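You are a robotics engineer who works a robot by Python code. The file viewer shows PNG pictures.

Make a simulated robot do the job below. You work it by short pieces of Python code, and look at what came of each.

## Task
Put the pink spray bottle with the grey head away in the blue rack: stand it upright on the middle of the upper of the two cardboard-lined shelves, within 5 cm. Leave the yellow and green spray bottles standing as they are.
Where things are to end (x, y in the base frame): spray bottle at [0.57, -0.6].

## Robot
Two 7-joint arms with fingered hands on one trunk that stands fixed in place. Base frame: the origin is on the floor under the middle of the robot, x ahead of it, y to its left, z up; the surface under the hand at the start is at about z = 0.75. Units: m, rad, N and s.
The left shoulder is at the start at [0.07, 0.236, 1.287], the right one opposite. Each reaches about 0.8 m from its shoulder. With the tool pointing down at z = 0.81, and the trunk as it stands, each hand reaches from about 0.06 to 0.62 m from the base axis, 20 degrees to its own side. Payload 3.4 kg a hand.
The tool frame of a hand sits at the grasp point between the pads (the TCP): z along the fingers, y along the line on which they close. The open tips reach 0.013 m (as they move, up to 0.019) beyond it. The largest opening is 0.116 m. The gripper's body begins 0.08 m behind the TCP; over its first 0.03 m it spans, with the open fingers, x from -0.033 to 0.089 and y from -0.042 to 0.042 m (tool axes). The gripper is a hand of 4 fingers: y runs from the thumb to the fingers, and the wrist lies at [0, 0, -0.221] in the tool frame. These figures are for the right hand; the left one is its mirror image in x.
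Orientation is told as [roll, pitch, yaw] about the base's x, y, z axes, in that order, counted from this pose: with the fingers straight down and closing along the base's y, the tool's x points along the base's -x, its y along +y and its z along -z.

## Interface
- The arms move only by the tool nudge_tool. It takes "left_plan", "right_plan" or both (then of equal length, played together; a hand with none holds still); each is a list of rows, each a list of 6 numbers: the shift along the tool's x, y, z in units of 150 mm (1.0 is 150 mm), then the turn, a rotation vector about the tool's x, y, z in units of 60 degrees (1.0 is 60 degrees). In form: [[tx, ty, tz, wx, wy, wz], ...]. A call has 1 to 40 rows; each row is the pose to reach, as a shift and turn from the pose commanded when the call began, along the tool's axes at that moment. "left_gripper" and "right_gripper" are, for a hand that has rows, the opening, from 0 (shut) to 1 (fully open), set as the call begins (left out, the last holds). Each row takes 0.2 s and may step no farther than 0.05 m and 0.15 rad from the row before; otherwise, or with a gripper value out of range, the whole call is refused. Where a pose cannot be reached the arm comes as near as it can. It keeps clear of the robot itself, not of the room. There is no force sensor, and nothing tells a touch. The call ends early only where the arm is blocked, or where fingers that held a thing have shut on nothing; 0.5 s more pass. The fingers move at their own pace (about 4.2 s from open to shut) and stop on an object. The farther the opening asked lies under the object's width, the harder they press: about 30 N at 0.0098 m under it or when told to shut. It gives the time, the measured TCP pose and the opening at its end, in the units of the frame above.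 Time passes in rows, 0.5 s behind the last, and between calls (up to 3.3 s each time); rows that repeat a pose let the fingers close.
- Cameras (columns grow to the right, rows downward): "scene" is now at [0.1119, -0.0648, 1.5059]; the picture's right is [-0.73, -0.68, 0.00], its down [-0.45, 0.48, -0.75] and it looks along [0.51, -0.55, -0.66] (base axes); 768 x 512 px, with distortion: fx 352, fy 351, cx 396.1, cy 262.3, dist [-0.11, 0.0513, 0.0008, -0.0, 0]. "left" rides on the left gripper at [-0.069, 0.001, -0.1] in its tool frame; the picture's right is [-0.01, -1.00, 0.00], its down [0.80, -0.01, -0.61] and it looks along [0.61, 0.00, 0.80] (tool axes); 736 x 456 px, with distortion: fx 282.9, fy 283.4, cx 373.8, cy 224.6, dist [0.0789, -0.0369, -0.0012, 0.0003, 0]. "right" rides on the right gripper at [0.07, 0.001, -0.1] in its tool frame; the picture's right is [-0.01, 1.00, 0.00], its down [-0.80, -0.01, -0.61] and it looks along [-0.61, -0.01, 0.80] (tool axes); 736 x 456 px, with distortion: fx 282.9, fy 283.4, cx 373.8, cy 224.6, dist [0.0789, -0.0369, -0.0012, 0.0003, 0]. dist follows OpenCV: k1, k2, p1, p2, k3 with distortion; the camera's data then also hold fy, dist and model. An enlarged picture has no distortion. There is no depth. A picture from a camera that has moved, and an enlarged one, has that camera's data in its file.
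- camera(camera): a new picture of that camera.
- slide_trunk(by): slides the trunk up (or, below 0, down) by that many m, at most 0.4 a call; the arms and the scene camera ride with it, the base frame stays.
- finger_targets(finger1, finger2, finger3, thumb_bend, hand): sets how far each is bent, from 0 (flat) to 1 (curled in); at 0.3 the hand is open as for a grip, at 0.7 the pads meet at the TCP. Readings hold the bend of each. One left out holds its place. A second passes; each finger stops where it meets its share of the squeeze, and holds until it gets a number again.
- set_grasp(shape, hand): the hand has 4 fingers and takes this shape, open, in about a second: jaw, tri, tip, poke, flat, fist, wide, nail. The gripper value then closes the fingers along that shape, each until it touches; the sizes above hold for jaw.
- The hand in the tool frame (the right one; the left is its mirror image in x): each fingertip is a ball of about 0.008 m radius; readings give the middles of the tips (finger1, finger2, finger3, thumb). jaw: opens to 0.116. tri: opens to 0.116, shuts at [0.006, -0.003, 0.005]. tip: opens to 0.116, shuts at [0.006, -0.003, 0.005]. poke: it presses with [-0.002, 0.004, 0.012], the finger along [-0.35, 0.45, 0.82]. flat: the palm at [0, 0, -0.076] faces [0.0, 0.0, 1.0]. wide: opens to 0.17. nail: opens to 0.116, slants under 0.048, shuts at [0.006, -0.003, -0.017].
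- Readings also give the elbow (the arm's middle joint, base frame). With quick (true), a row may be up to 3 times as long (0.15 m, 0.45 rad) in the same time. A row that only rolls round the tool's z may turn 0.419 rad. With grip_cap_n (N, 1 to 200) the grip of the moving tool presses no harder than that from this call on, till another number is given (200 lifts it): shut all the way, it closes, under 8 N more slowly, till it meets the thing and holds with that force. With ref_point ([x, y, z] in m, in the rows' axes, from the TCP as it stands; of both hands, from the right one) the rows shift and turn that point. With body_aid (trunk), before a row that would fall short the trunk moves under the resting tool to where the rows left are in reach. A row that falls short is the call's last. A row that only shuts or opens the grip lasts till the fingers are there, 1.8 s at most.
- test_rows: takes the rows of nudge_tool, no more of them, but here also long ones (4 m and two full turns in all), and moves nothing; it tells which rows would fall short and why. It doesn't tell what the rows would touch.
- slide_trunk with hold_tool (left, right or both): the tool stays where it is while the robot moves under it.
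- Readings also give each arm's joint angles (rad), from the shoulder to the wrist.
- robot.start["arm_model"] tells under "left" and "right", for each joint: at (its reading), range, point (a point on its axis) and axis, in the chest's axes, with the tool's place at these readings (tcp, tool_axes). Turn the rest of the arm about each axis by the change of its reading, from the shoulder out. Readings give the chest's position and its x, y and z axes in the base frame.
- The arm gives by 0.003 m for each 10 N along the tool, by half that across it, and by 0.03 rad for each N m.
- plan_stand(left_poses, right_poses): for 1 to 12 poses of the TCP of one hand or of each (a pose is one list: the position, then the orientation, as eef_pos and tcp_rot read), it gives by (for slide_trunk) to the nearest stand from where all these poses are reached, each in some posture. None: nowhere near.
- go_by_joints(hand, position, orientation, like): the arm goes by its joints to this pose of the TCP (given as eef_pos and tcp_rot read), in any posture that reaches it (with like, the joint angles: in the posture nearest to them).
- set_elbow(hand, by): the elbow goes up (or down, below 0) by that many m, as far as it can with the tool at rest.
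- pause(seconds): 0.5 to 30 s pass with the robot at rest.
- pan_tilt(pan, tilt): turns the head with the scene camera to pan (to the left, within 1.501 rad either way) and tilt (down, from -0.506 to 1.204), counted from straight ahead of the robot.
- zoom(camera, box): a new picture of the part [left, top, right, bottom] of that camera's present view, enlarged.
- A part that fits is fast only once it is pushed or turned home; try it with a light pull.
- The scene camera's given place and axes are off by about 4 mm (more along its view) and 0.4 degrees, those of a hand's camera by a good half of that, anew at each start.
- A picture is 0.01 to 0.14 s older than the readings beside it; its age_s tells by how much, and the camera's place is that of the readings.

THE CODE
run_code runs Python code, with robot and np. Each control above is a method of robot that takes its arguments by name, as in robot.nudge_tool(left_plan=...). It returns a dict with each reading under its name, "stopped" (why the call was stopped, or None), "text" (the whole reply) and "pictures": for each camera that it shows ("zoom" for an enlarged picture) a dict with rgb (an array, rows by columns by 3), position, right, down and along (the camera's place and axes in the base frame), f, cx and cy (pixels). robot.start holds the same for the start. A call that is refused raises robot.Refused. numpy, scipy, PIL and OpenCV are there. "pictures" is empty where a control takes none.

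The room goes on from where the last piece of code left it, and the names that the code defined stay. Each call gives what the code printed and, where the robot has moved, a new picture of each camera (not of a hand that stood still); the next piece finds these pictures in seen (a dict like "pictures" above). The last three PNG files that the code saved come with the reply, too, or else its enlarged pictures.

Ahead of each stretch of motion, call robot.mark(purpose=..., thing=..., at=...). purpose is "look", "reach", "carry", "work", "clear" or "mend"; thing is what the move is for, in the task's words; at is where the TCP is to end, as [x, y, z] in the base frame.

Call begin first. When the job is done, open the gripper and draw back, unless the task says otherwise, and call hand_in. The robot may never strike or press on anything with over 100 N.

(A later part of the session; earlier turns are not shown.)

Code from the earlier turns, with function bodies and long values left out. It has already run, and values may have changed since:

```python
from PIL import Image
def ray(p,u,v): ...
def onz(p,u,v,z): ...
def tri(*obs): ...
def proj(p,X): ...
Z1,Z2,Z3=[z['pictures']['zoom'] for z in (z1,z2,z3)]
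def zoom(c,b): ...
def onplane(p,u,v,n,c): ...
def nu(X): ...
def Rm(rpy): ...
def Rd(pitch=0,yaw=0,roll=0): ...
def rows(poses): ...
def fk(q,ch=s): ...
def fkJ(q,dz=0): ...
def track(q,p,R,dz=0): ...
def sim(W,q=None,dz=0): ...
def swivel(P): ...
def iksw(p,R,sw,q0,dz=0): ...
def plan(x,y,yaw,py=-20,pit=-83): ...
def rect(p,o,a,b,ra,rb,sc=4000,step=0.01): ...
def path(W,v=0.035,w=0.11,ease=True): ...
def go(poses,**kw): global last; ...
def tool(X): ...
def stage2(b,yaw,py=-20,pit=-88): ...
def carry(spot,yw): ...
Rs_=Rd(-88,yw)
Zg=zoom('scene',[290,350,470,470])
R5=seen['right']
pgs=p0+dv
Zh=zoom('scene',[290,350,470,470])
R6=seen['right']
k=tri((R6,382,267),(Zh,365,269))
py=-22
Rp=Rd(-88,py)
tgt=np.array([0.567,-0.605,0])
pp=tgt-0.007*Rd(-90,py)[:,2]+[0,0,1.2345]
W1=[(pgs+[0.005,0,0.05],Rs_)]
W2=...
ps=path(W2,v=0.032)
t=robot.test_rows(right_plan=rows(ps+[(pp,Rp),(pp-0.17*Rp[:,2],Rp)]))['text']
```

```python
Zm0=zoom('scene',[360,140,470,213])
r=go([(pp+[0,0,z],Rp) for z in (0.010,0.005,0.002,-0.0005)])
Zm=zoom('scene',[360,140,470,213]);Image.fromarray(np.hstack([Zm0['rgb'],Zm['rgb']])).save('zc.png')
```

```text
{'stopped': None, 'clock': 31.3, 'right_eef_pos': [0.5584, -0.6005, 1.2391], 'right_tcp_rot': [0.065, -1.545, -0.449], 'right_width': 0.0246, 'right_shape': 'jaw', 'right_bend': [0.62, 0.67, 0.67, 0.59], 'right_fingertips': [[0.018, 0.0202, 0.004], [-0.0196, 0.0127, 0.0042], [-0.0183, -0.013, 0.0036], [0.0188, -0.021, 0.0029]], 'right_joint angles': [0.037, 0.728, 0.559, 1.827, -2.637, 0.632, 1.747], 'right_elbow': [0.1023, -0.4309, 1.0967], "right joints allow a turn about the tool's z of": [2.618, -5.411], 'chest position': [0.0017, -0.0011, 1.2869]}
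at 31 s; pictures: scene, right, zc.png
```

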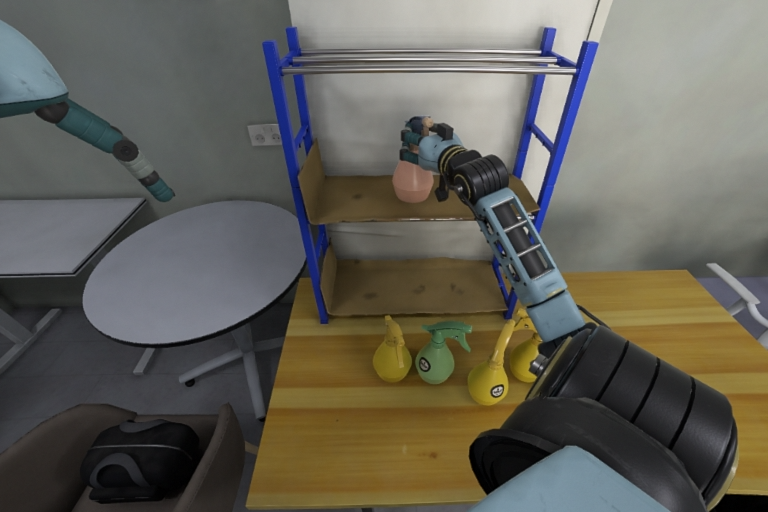

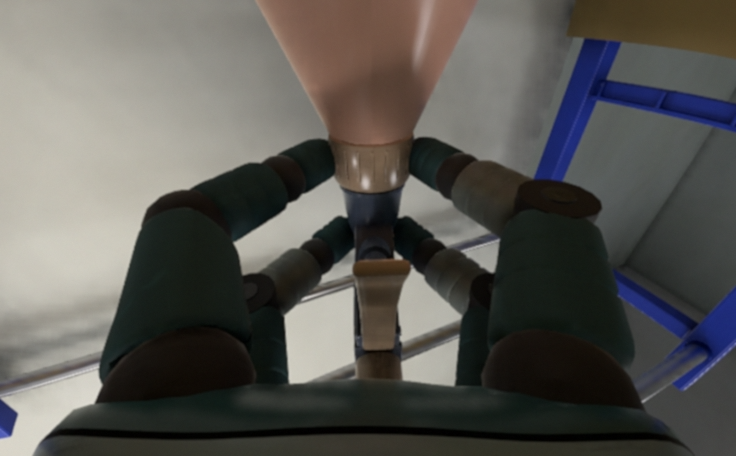

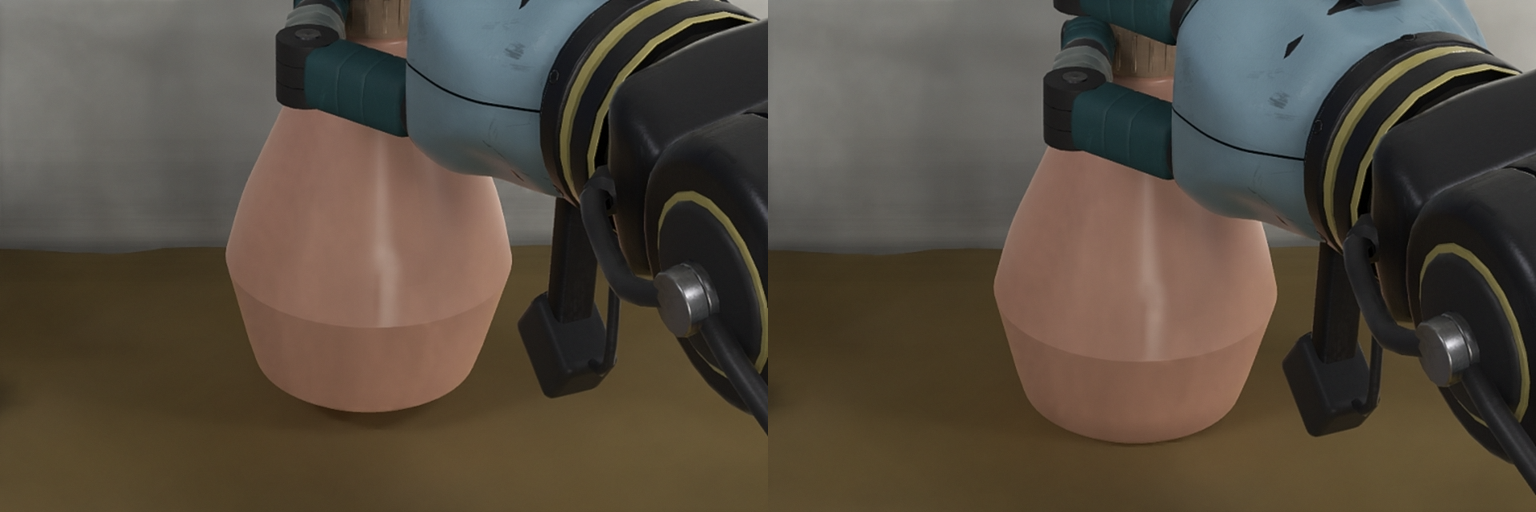

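```python
pr=pp+[0,0,0.004];hb=Rd(-90,py)[:,2];pe=pr-0.15*hb+[0,0,0.005]
robot.mark(purpose='clear',thing='pink spray bottle',at=pe.tolist())
r=go([(pr,Rp)]*5,right_gripper=0.6)
Zl=zoom('scene',[310,90,520,230]);Image.fromarray(Zl['rgb']).save('zc.png')
```

```text
{'stopped': None, 'clock': 32.4, 'right_eef_pos': [0.5585, -0.6025, 1.2394], 'right_tcp_rot': [0.106, -1.537, -0.491], 'right_width': 0.0689, 'right_shape': 'jaw', 'right_bend': [0.46, 0.46, 0.46, 0.46], 'right_fingertips': [[0.0195, 0.0418, 0.0049], [-0.0191, 0.0428, 0.0051], [-0.0195, -0.042, 0.004], [0.0186, -0.0436, 0.004]], 'right_joint angles': [0.042, 0.733, 0.559, 1.829, -2.632, 0.646, 1.749], 'right_elbow': [0.1024, -0.4312, 1.0941], "right joints allow a turn about the tool's z of": [2.618, -5.411], 'chest position': [0.0023, -0.0019, 1.288]}
at 32 s; pictures: scene, right, zc.png
```

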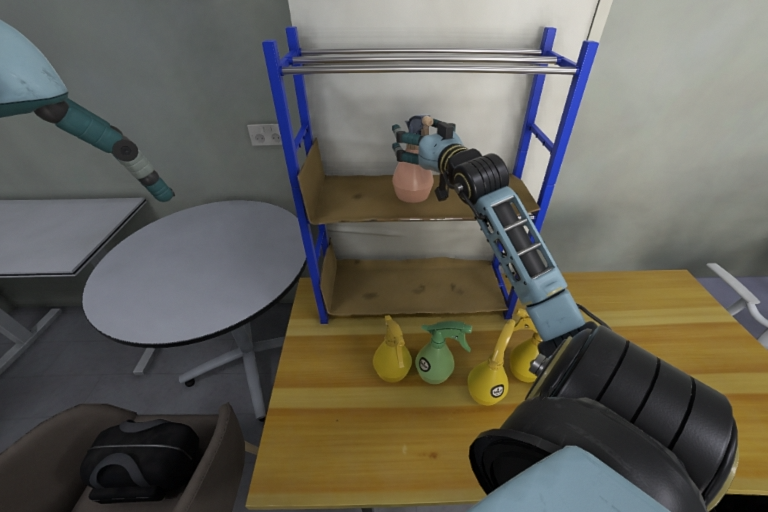

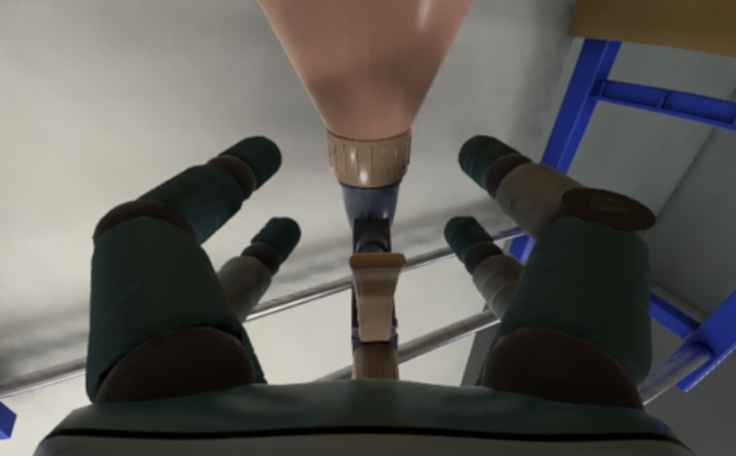

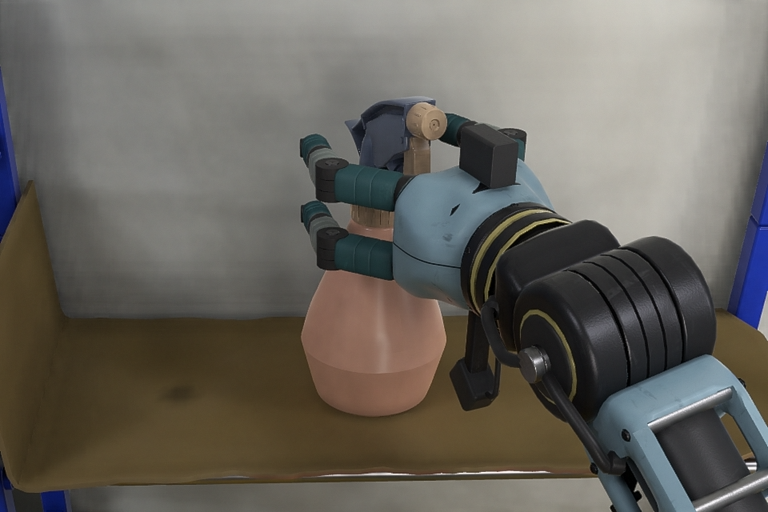

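```python
ps=path([(pe,Rp)],v=0.025)
t=robot.test_rows(right_plan=rows(ps))['text'];print(t)
if t.startswith('every'):
    r=go(ps,right_gripper=1.0)
Zl=zoom('scene',[310,90,520,230]);Image.fromarray(Zl['rgb']).save('zc.png')
Zn=zoom('scene',[360,280,600,440]);Image.fromarray(np.hstack([Z1['rgb'],Zn['rgb']])).save('cmp.png')
Zo=zoom('left',[480,20,736,240]);Image.fromarray(np.hstack([Z2['rgb'],Zo['rgb']])).save('cmp2.png')
```

```text
every row is in reach
right fingertips at the last pose, as now bent (base frame): [[0.44, -0.508, 1.225], [0.441, -0.509, 1.263], [0.409, -0.586, 1.263], [0.408, -0.587, 1.225]]
{'stopped': None, 'clock': 34.7, 'right_eef_pos': [0.4197, -0.545, 1.2432], 'right_tcp_rot': [0.112, -1.536, -0.5], 'right_width': 0.1155, 'right_shape': 'jaw', 'right_bend': [0.3, 0.3, 0.3, 0.3], 'right_fingertips': [[0.0194, 0.0657, 0.0055], [-0.0188, 0.0659, 0.0042], [-0.0191, -0.0659, 0.0046], [0.0188, -0.0657, 0.0047]], 'right_joint angles': [-0.419, 0.452, 0.977, 2.386, -2.461, 0.775, 1.702], 'right_elbow': [-0.0109, -0.3783, 1.0633], "right joints allow a turn about the tool's z of": [2.618, -5.585], 'chest position': [0.0011, -0.0023, 1.2875]}
at 35 s; pictures: scene, right, zc.png, cmp.png, cmp2.png
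```

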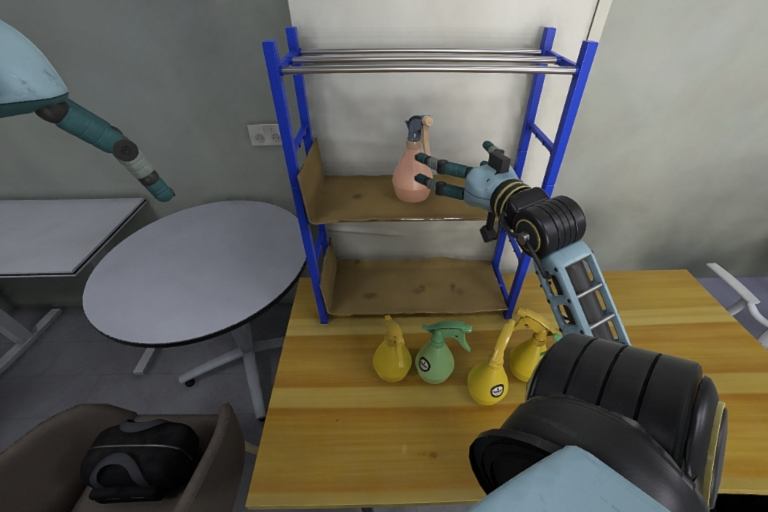

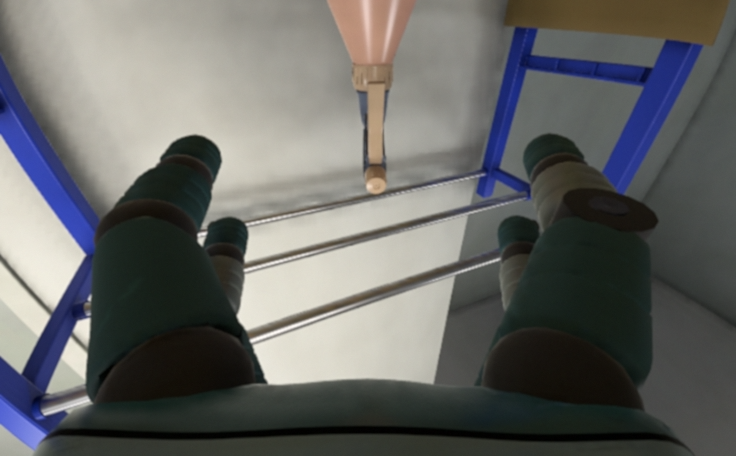

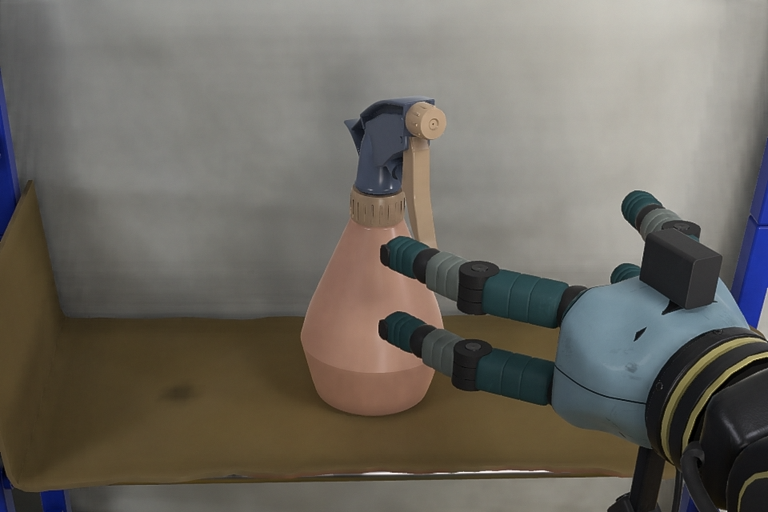

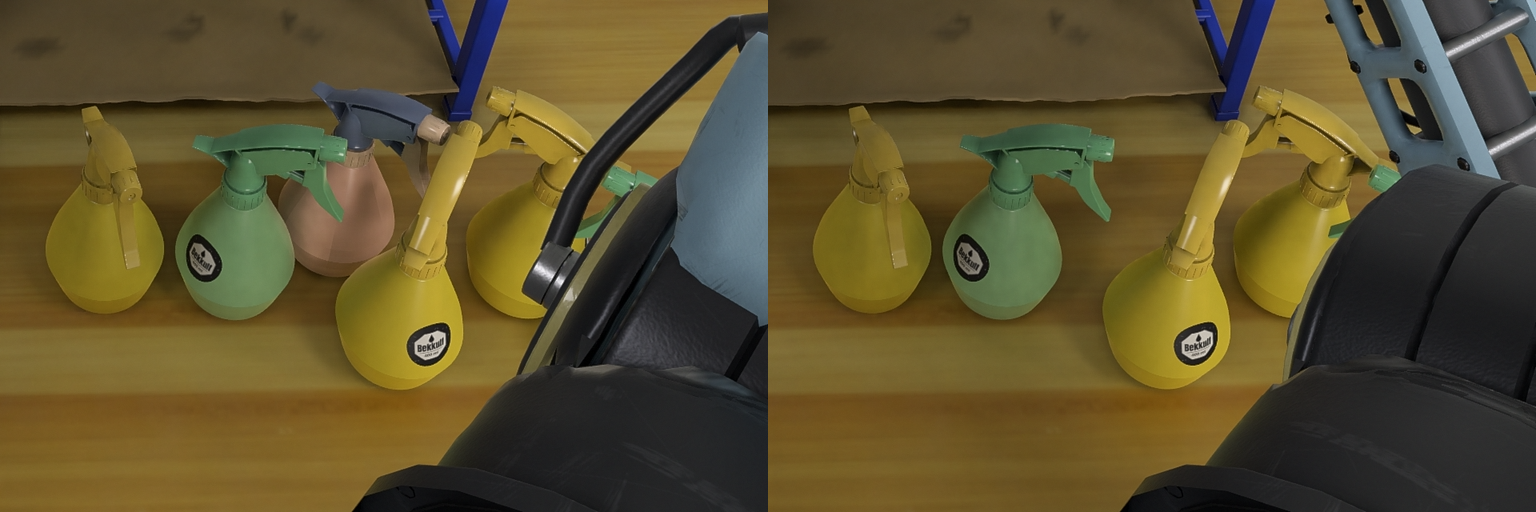

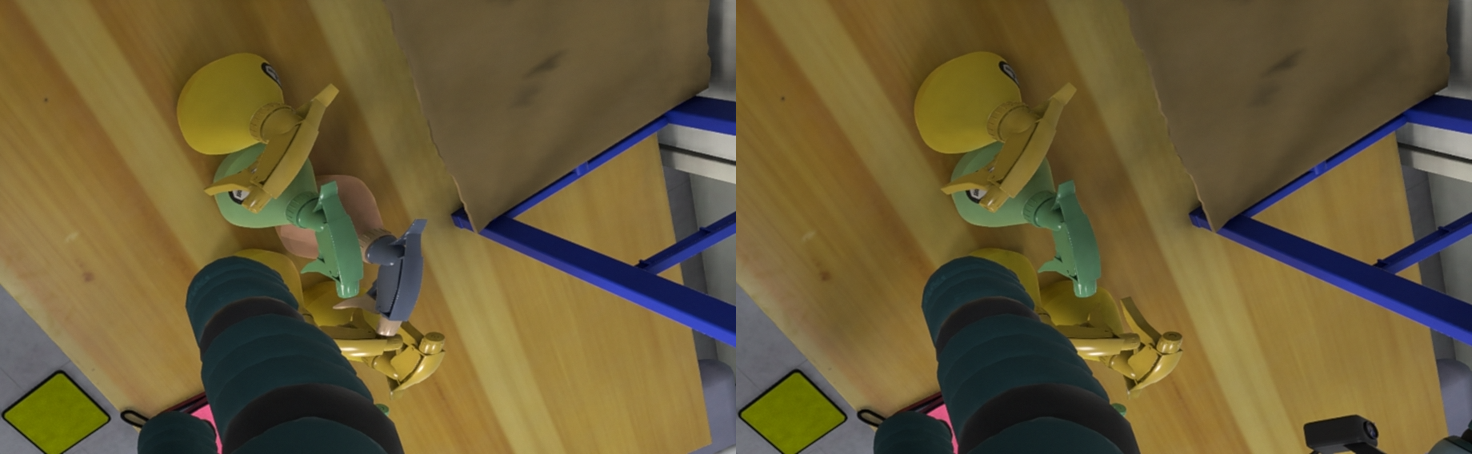

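```python
k=tri((seen['right'],372.5,74),(Zl,377,199));print(k,np.linalg.norm(k[0][:2]-[0.57,-0.6]))
print('base',onz(Zl,371,388,1.094))
```

```text
(array([ 0.571 , -0.6079,  1.216 ]), [0.0015, 0.0015]) 0.0079630396206474
base [ 0.5657 -0.6038  1.094 ]
at 35 s; pictures: none, as the robot has not moved
```

Request:
hand_in()

```text
Handed in.
```

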